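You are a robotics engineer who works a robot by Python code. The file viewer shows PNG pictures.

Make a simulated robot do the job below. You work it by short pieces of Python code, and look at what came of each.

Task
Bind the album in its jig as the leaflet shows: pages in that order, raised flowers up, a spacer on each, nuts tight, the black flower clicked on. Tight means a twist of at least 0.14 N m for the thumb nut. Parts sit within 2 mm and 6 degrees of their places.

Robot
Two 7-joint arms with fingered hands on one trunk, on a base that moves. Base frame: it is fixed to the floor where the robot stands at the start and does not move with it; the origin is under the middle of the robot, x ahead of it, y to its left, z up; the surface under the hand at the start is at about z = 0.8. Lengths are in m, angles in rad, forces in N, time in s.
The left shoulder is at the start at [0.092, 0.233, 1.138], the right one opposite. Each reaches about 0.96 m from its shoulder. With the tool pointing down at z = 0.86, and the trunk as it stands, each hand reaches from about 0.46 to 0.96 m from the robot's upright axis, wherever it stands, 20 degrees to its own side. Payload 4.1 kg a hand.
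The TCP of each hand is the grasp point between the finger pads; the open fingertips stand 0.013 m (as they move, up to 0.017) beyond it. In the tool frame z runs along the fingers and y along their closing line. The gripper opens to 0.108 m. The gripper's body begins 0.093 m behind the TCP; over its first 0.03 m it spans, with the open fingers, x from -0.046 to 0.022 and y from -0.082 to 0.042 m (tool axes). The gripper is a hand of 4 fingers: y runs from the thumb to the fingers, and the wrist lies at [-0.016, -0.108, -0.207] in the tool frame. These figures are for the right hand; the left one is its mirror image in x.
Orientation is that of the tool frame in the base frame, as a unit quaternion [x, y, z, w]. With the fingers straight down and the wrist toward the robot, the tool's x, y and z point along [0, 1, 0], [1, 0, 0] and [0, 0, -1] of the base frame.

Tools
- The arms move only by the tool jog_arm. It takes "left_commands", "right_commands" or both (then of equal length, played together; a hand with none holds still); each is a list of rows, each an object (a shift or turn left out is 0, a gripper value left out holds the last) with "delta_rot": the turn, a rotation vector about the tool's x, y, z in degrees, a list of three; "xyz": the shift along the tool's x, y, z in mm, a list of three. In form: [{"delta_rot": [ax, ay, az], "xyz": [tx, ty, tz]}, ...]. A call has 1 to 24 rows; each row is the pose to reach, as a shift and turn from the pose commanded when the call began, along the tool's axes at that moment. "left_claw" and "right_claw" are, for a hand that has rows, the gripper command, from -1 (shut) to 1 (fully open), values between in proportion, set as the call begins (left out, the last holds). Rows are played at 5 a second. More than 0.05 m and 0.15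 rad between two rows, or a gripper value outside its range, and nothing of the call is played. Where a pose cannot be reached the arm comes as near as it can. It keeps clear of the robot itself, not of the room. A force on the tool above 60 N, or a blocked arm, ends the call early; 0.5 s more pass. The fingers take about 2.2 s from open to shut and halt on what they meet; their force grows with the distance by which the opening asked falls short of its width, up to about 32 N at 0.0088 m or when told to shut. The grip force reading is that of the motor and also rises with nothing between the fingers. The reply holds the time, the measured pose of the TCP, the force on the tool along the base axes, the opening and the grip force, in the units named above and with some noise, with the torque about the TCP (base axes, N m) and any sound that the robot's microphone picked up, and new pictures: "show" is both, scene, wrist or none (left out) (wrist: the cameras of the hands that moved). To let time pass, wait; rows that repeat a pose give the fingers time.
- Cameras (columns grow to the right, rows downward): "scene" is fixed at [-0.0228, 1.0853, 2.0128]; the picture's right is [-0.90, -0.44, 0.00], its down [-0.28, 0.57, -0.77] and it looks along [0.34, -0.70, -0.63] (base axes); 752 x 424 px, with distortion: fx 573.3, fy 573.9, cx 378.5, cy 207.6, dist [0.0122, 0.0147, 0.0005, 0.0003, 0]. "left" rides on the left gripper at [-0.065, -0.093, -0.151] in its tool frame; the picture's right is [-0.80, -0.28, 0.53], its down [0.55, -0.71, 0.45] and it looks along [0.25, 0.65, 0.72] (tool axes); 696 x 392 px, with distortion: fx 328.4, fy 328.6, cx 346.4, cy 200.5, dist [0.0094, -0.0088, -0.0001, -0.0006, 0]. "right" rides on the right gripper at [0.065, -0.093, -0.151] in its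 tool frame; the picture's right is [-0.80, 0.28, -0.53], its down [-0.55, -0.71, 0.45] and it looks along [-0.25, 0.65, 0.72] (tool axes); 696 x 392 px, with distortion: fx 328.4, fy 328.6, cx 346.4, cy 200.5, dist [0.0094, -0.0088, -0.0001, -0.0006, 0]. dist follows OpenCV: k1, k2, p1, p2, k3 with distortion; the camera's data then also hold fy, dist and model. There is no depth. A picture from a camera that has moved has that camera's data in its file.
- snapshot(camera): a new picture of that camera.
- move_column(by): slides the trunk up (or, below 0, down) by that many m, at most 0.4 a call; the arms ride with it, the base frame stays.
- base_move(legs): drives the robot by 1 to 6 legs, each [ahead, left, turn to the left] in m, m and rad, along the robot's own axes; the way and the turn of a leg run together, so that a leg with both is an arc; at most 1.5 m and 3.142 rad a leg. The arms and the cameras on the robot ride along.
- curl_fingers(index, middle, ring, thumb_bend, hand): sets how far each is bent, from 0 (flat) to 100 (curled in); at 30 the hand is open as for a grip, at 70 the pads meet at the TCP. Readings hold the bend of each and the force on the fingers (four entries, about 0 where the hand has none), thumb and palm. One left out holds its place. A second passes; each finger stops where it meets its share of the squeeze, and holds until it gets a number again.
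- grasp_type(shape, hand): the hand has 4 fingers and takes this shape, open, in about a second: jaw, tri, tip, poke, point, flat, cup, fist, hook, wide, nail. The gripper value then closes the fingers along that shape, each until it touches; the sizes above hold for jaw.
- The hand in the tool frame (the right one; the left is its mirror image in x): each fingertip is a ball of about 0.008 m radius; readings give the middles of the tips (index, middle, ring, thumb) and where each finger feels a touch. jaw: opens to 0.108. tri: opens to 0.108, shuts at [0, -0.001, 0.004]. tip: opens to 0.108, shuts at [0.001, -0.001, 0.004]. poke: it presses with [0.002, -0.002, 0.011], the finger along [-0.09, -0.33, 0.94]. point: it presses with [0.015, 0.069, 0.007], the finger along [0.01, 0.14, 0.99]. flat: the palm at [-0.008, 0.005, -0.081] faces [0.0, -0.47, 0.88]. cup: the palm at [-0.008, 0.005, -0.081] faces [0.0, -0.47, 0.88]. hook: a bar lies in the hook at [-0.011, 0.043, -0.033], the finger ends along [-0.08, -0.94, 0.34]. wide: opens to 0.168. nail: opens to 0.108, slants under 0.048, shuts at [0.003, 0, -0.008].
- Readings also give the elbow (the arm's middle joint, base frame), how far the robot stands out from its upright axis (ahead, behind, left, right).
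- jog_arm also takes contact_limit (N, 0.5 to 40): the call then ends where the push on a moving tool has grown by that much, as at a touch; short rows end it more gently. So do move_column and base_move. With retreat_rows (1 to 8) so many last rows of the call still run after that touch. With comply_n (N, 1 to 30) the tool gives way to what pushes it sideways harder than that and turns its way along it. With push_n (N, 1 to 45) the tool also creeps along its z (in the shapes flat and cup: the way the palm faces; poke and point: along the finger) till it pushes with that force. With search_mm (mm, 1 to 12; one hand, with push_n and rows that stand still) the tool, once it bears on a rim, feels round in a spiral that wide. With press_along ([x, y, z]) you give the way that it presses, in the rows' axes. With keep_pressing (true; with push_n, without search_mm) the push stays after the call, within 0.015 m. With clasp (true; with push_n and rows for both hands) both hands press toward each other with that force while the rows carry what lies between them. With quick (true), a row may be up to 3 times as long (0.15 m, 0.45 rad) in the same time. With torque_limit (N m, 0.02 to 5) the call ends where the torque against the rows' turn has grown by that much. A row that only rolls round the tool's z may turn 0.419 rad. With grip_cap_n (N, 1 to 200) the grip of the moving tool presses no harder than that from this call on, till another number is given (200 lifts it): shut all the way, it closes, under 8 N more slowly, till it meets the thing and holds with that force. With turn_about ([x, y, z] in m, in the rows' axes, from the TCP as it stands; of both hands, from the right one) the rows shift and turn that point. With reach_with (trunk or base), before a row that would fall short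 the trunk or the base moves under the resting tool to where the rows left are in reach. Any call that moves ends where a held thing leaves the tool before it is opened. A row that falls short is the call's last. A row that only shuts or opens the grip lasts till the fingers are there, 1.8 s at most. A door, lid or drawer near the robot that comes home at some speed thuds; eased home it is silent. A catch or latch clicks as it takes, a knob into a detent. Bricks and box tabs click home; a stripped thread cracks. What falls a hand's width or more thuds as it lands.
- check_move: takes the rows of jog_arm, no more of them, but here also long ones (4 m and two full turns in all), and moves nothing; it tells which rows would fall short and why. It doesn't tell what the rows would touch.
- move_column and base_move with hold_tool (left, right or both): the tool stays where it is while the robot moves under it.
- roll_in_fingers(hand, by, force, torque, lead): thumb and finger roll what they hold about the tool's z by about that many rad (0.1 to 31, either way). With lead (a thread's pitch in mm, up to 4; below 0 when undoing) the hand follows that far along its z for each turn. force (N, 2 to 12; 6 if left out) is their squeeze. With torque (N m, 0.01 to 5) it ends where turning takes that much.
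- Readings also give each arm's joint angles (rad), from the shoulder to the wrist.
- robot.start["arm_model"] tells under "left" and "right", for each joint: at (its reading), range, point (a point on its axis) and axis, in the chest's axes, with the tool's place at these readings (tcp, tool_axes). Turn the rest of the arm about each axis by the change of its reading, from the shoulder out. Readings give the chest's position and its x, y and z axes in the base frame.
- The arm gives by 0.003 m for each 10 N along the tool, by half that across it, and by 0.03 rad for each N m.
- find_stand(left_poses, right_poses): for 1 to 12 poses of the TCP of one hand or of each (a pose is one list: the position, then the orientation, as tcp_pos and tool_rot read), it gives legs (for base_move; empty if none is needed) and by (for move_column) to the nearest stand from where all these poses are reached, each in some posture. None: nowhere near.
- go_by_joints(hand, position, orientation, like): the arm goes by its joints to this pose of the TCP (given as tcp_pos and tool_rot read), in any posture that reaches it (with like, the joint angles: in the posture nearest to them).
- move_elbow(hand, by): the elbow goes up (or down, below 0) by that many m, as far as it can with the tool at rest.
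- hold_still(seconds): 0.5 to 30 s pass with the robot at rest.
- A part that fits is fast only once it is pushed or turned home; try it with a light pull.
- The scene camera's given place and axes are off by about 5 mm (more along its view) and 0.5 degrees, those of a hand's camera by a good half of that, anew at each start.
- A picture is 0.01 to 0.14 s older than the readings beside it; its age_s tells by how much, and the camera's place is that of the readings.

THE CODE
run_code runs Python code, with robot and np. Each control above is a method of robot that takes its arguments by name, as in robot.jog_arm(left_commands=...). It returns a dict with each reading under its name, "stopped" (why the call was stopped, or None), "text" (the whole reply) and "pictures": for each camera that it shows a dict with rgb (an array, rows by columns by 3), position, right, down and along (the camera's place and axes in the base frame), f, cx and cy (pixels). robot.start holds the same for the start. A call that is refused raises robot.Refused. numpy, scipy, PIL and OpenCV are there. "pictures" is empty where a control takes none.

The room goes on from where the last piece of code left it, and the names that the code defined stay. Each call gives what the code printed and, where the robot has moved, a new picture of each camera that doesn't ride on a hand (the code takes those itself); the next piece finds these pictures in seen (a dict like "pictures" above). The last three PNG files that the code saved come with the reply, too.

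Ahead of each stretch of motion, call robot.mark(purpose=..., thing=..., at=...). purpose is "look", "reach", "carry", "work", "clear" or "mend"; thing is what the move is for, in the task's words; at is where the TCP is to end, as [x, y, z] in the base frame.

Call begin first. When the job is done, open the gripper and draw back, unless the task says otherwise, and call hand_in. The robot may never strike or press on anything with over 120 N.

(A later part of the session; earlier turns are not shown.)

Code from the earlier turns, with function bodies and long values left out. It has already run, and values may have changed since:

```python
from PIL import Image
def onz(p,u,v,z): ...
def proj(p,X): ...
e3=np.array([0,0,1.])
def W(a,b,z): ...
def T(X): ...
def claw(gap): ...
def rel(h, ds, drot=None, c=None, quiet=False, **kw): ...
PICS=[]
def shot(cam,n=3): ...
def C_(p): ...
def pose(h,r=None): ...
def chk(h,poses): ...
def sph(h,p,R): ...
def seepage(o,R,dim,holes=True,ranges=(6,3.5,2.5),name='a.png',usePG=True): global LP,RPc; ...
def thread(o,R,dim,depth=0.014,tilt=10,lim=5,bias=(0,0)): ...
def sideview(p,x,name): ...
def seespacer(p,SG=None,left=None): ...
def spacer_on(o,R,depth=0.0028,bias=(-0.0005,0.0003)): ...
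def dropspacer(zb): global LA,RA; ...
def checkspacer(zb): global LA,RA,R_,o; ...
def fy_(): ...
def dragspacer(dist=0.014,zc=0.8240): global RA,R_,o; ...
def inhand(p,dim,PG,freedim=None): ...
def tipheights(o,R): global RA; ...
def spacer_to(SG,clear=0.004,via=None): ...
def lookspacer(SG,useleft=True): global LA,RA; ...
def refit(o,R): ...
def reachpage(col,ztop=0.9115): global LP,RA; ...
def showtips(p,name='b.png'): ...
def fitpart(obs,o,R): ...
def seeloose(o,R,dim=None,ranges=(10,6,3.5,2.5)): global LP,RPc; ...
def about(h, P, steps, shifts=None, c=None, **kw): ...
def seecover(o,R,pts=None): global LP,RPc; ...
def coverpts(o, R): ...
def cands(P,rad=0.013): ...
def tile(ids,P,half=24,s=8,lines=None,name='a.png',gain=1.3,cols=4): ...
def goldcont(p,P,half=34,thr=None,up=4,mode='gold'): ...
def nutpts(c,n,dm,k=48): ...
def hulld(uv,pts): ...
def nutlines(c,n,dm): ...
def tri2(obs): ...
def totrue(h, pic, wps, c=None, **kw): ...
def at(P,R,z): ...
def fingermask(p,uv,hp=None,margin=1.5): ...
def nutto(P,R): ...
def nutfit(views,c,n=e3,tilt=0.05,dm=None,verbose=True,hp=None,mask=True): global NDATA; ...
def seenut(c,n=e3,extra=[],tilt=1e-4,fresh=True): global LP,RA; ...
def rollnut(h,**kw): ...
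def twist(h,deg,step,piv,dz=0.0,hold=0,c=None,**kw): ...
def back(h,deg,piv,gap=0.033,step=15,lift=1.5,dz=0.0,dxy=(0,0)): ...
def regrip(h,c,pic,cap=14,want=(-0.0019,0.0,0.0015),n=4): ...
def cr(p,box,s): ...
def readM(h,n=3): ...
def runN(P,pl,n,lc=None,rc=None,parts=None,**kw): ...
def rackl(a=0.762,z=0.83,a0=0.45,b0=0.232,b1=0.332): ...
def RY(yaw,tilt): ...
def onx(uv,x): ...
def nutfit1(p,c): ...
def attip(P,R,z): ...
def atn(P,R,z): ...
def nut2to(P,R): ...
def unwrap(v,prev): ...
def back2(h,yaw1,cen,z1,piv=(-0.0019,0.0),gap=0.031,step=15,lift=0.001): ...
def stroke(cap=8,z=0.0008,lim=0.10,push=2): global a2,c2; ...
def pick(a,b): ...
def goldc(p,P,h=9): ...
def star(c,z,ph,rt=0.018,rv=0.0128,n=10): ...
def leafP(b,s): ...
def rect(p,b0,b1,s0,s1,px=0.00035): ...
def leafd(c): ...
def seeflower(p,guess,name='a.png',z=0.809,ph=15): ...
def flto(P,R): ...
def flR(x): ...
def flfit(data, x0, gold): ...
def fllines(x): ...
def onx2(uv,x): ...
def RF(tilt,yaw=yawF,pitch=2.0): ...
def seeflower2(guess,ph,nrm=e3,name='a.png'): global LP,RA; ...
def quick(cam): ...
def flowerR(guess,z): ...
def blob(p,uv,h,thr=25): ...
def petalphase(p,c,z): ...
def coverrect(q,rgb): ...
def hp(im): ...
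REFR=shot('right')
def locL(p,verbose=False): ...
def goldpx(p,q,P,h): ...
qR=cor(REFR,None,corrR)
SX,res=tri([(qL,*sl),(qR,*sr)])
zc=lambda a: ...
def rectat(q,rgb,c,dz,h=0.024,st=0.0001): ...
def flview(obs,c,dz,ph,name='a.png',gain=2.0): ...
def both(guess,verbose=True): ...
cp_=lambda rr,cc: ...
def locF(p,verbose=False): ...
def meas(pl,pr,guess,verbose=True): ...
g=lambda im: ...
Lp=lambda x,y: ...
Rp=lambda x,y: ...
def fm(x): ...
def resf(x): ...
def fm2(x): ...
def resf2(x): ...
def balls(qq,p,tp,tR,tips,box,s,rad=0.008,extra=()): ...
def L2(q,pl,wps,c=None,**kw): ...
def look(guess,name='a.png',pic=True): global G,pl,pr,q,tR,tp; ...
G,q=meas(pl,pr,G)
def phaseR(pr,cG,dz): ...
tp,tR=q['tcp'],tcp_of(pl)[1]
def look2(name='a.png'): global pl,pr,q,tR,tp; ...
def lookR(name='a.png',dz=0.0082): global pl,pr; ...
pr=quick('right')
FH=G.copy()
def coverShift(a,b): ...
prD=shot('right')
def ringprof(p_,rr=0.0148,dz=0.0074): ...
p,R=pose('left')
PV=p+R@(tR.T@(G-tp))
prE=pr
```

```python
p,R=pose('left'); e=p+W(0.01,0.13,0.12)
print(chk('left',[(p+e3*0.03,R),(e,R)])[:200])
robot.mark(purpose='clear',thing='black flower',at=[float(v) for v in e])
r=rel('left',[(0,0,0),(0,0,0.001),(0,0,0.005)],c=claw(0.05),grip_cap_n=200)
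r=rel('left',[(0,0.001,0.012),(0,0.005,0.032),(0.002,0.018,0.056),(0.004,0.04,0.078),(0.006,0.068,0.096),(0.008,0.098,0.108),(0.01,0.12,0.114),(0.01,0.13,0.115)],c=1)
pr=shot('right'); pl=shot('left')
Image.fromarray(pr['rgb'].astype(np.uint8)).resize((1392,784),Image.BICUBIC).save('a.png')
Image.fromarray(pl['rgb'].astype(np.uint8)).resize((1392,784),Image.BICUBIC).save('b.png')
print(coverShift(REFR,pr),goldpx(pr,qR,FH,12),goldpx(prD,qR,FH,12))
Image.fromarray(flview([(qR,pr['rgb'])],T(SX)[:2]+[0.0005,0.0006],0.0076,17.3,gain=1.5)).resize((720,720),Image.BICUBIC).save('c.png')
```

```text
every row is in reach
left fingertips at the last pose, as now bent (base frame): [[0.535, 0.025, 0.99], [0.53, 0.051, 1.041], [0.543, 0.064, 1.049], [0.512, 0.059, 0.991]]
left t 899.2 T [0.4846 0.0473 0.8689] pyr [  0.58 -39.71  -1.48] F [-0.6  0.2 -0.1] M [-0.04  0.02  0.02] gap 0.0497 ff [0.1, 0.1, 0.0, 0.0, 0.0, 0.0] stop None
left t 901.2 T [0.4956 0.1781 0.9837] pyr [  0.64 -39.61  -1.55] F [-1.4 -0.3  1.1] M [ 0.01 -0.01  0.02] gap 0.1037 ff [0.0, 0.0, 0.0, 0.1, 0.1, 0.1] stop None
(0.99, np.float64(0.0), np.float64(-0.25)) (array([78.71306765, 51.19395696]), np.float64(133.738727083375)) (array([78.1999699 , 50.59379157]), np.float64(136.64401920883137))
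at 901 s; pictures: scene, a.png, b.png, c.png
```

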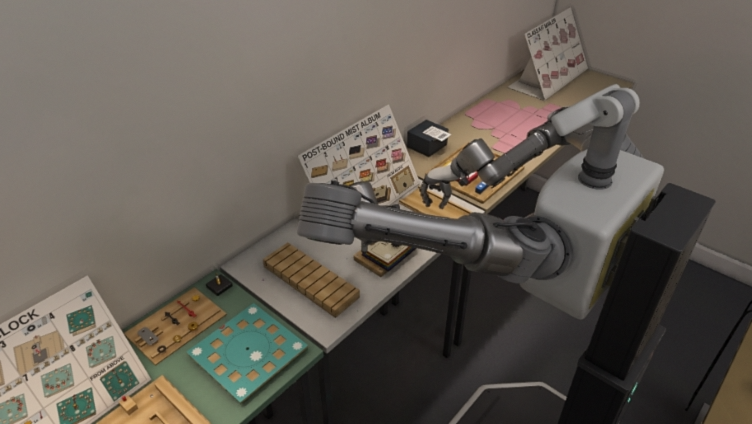

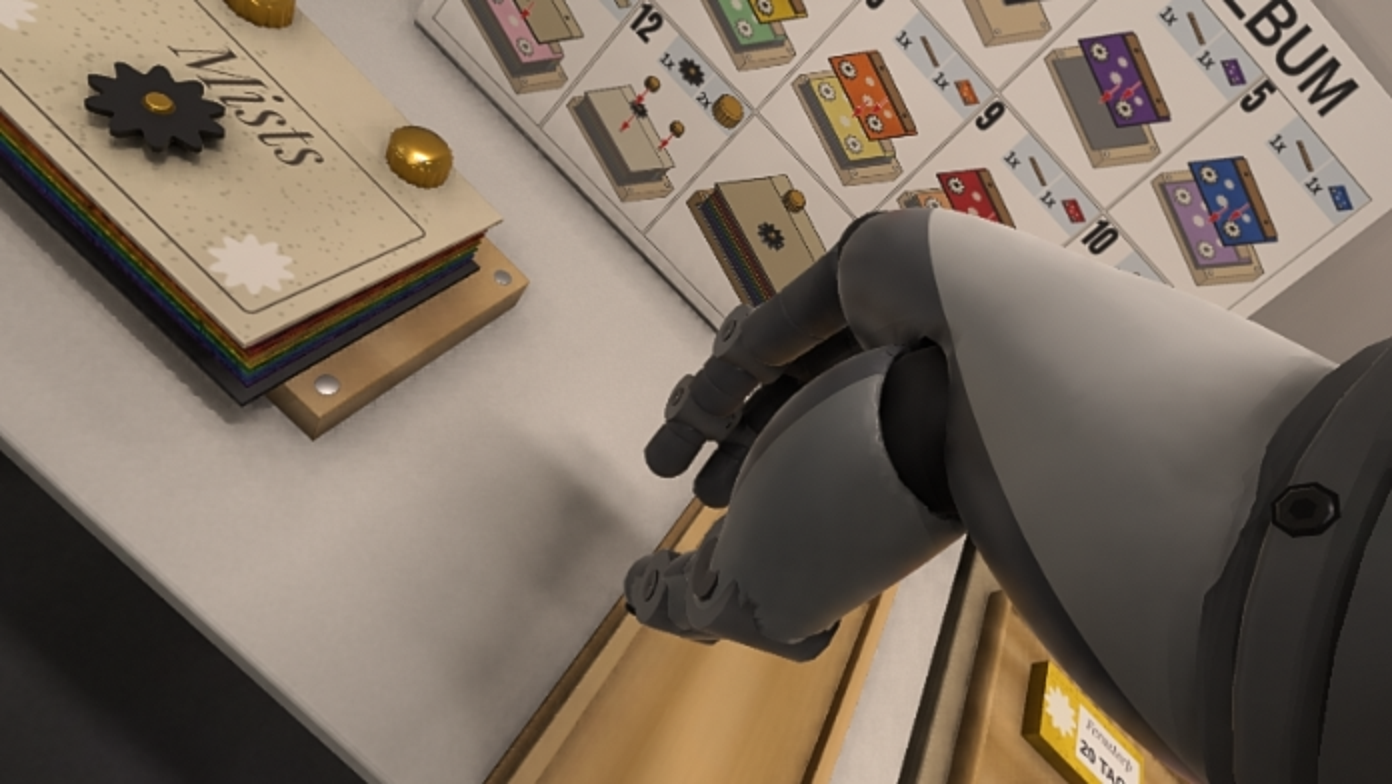

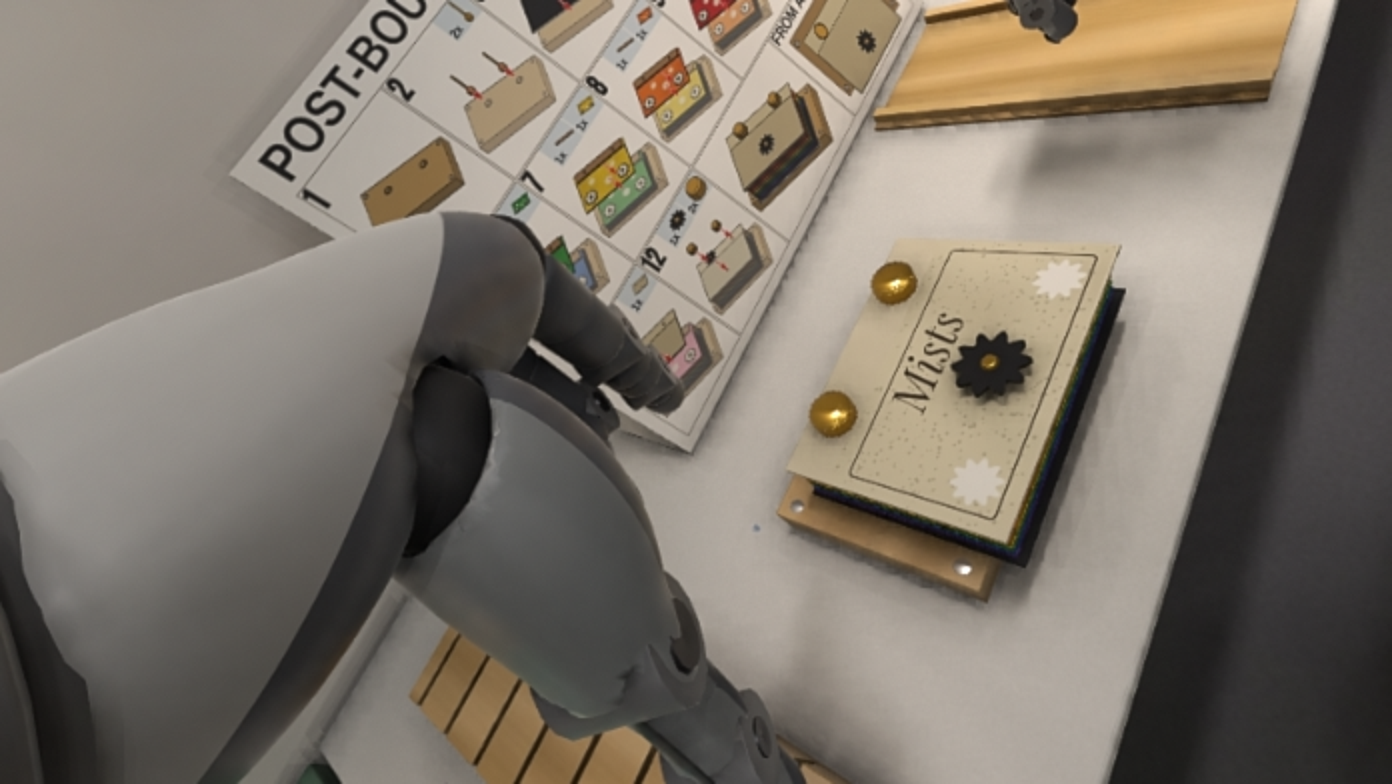

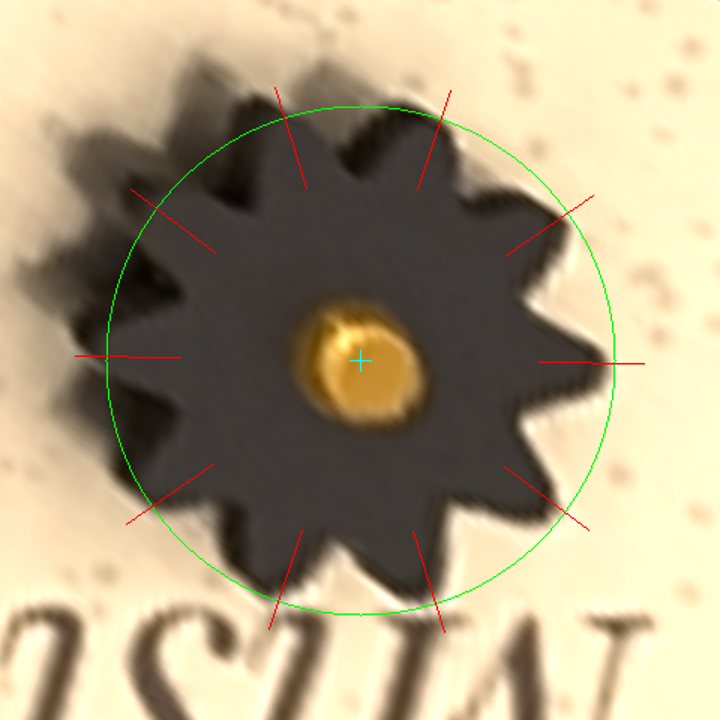

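```python
p,R=pose('right'); e=p+W(0.0,-0.04,0.09)
print(chk('right',[(e,R)])[:40])
robot.mark(purpose='clear',thing='album',at=[float(v) for v in e])
r=rel('right',[(0,-0.003,0.01),(0,-0.011,0.028),(0,-0.021,0.05),(0,-0.031,0.071),(0,-0.038,0.085),(0,-0.04,0.09)],c=1)
ps=quick('scene'); s0=robot.start['pictures']['scene']['rgb']
Image.fromarray(np.vstack([np.array(Image.fromarray(v[20:424,100:650].astype(np.uint8)).resize((1100,808),Image.BICUBIC)) for v in (s0,ps['rgb'])])).save('a.png')
pr=shot('right'); Image.fromarray(pr['rgb'].astype(np.uint8)).resize((1392,784),Image.BICUBIC).save('b.png')
Xs=onz(C_(pl),378,263.5,0.802); print(T(Xs))
ims=[]
for p_ in PICS[:40]:
    if p_.get('cam') in('left','right'):
        u,v=proj(C_(p_),Xs)[0]
        if 25<u<670 and 25<v<366: ims.append(cr(p_,(int(u)-20,int(v)-20,int(u)+20,int(v)+20),5))
ims=ims[:6]+[cr(pl,(358,243,398,283),5)]
Image.fromarray(np.hstack(ims)).save('c.png')
```

```text
every row is in reach
right fingertips a
right t 902.9 T [ 0.4882 -0.1894  0.9852] pyr [-0.17 14.71  0.04] F [ 0.1 -0.9  0.3] M [-0.02 -0.01  0.05] gap 0.1044 ff [0.0, 0.1, 0.1, 0.0, 0.0, 0.1] stop None
[0.59770873 0.14516937 0.802     ]
at 903 s; pictures: scene, a.png, b.png, c.png
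```

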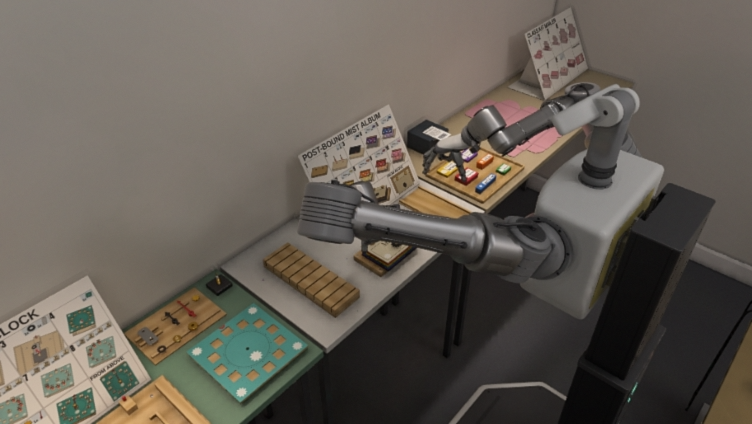

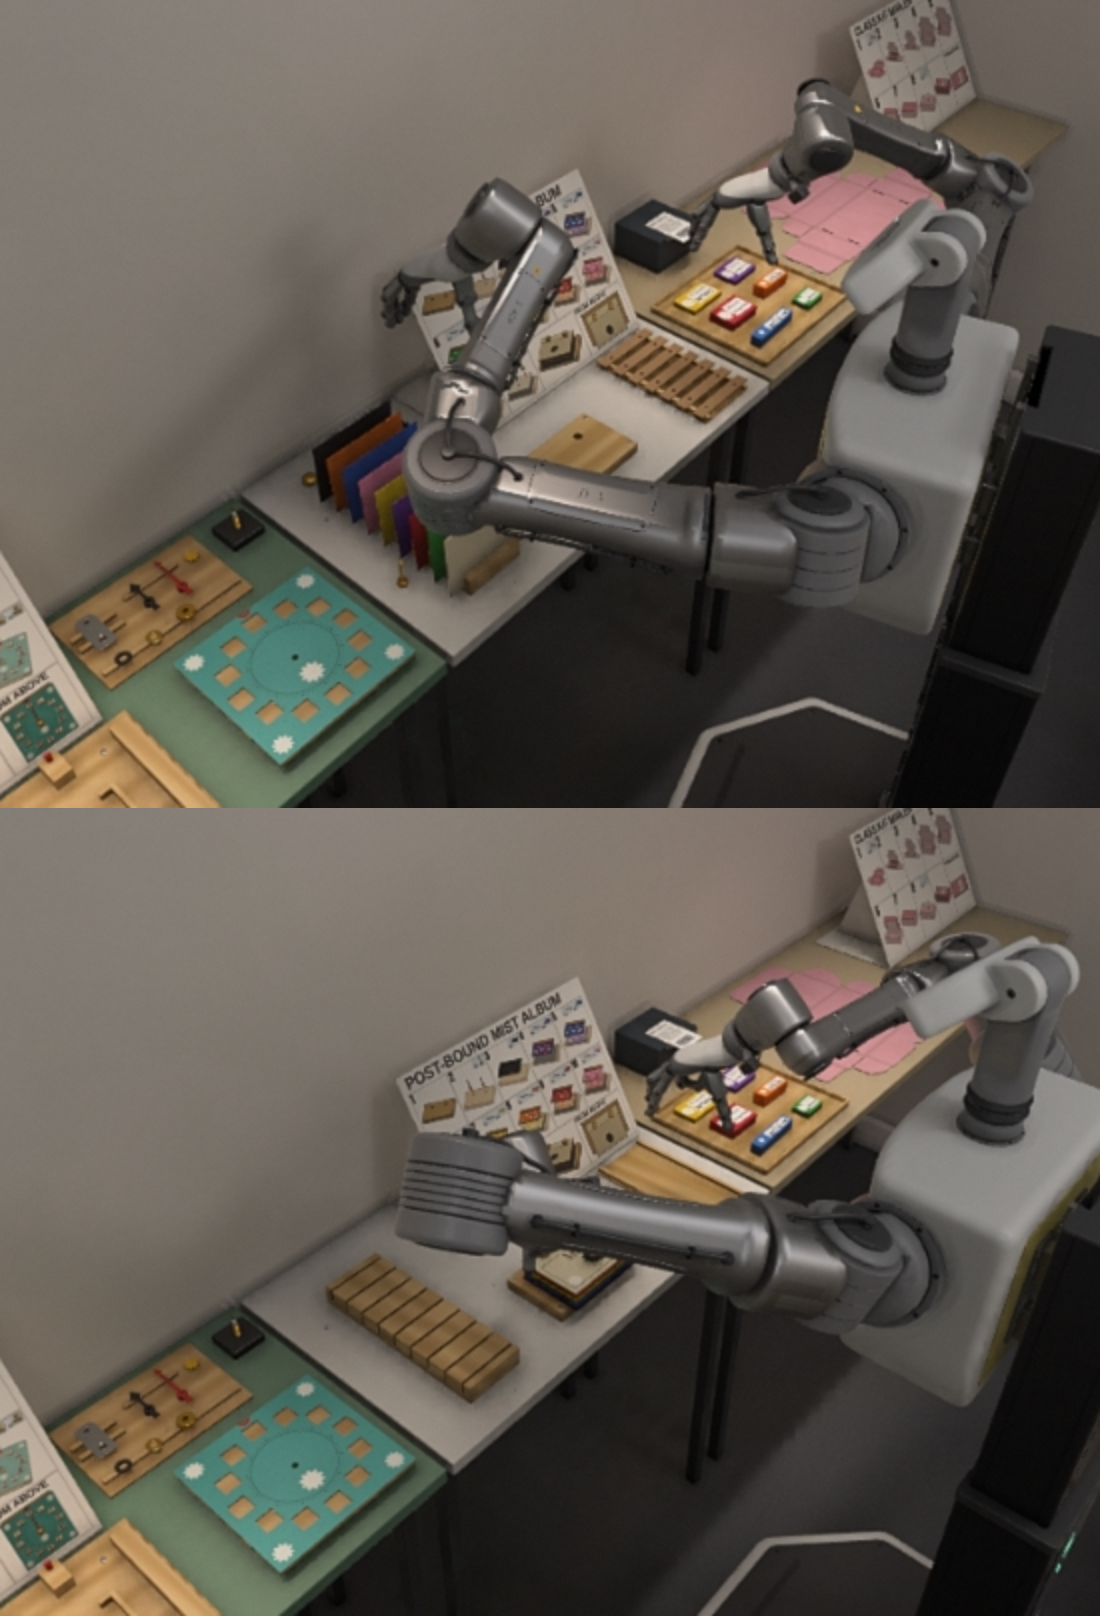

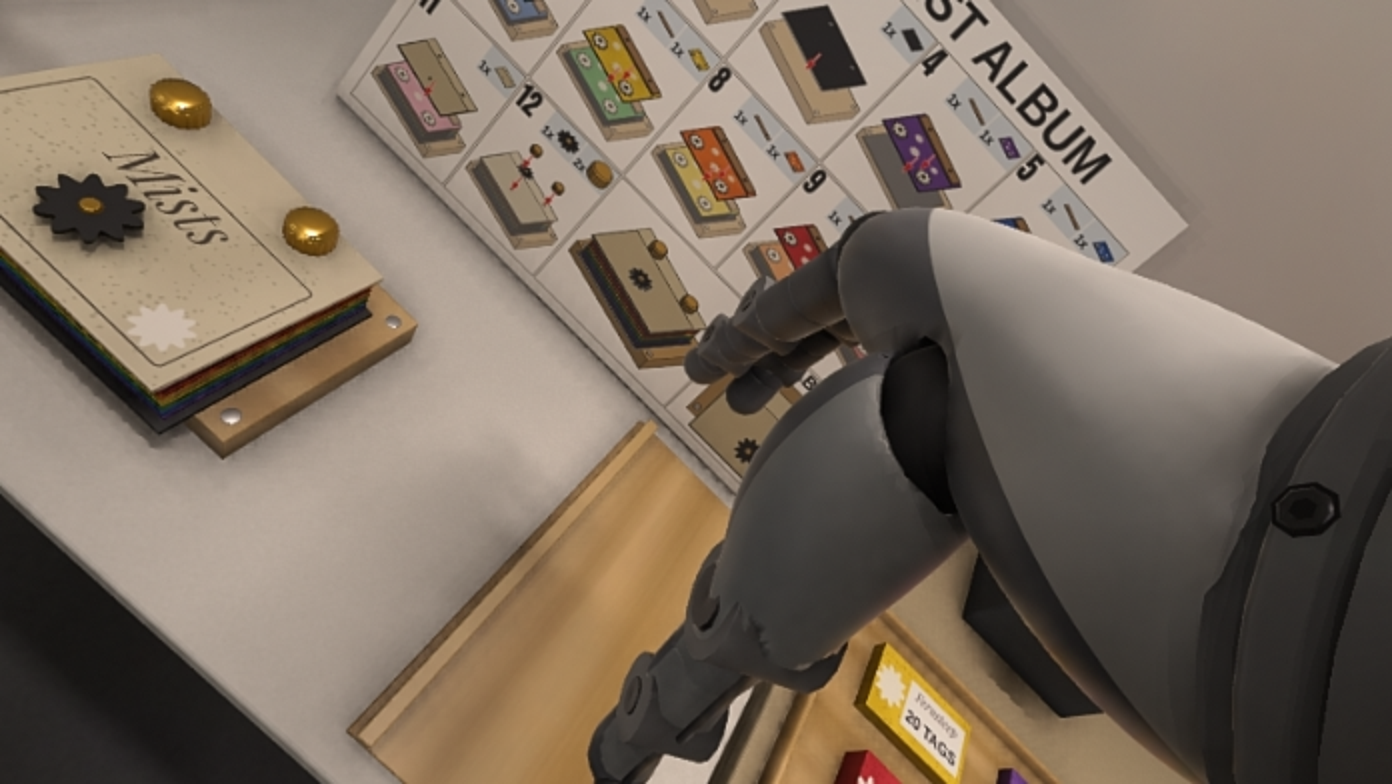

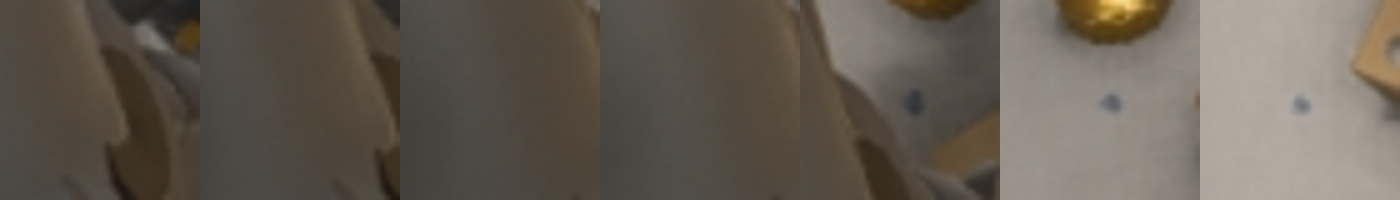

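Request:
hand_in()

```text
Handed in.
```

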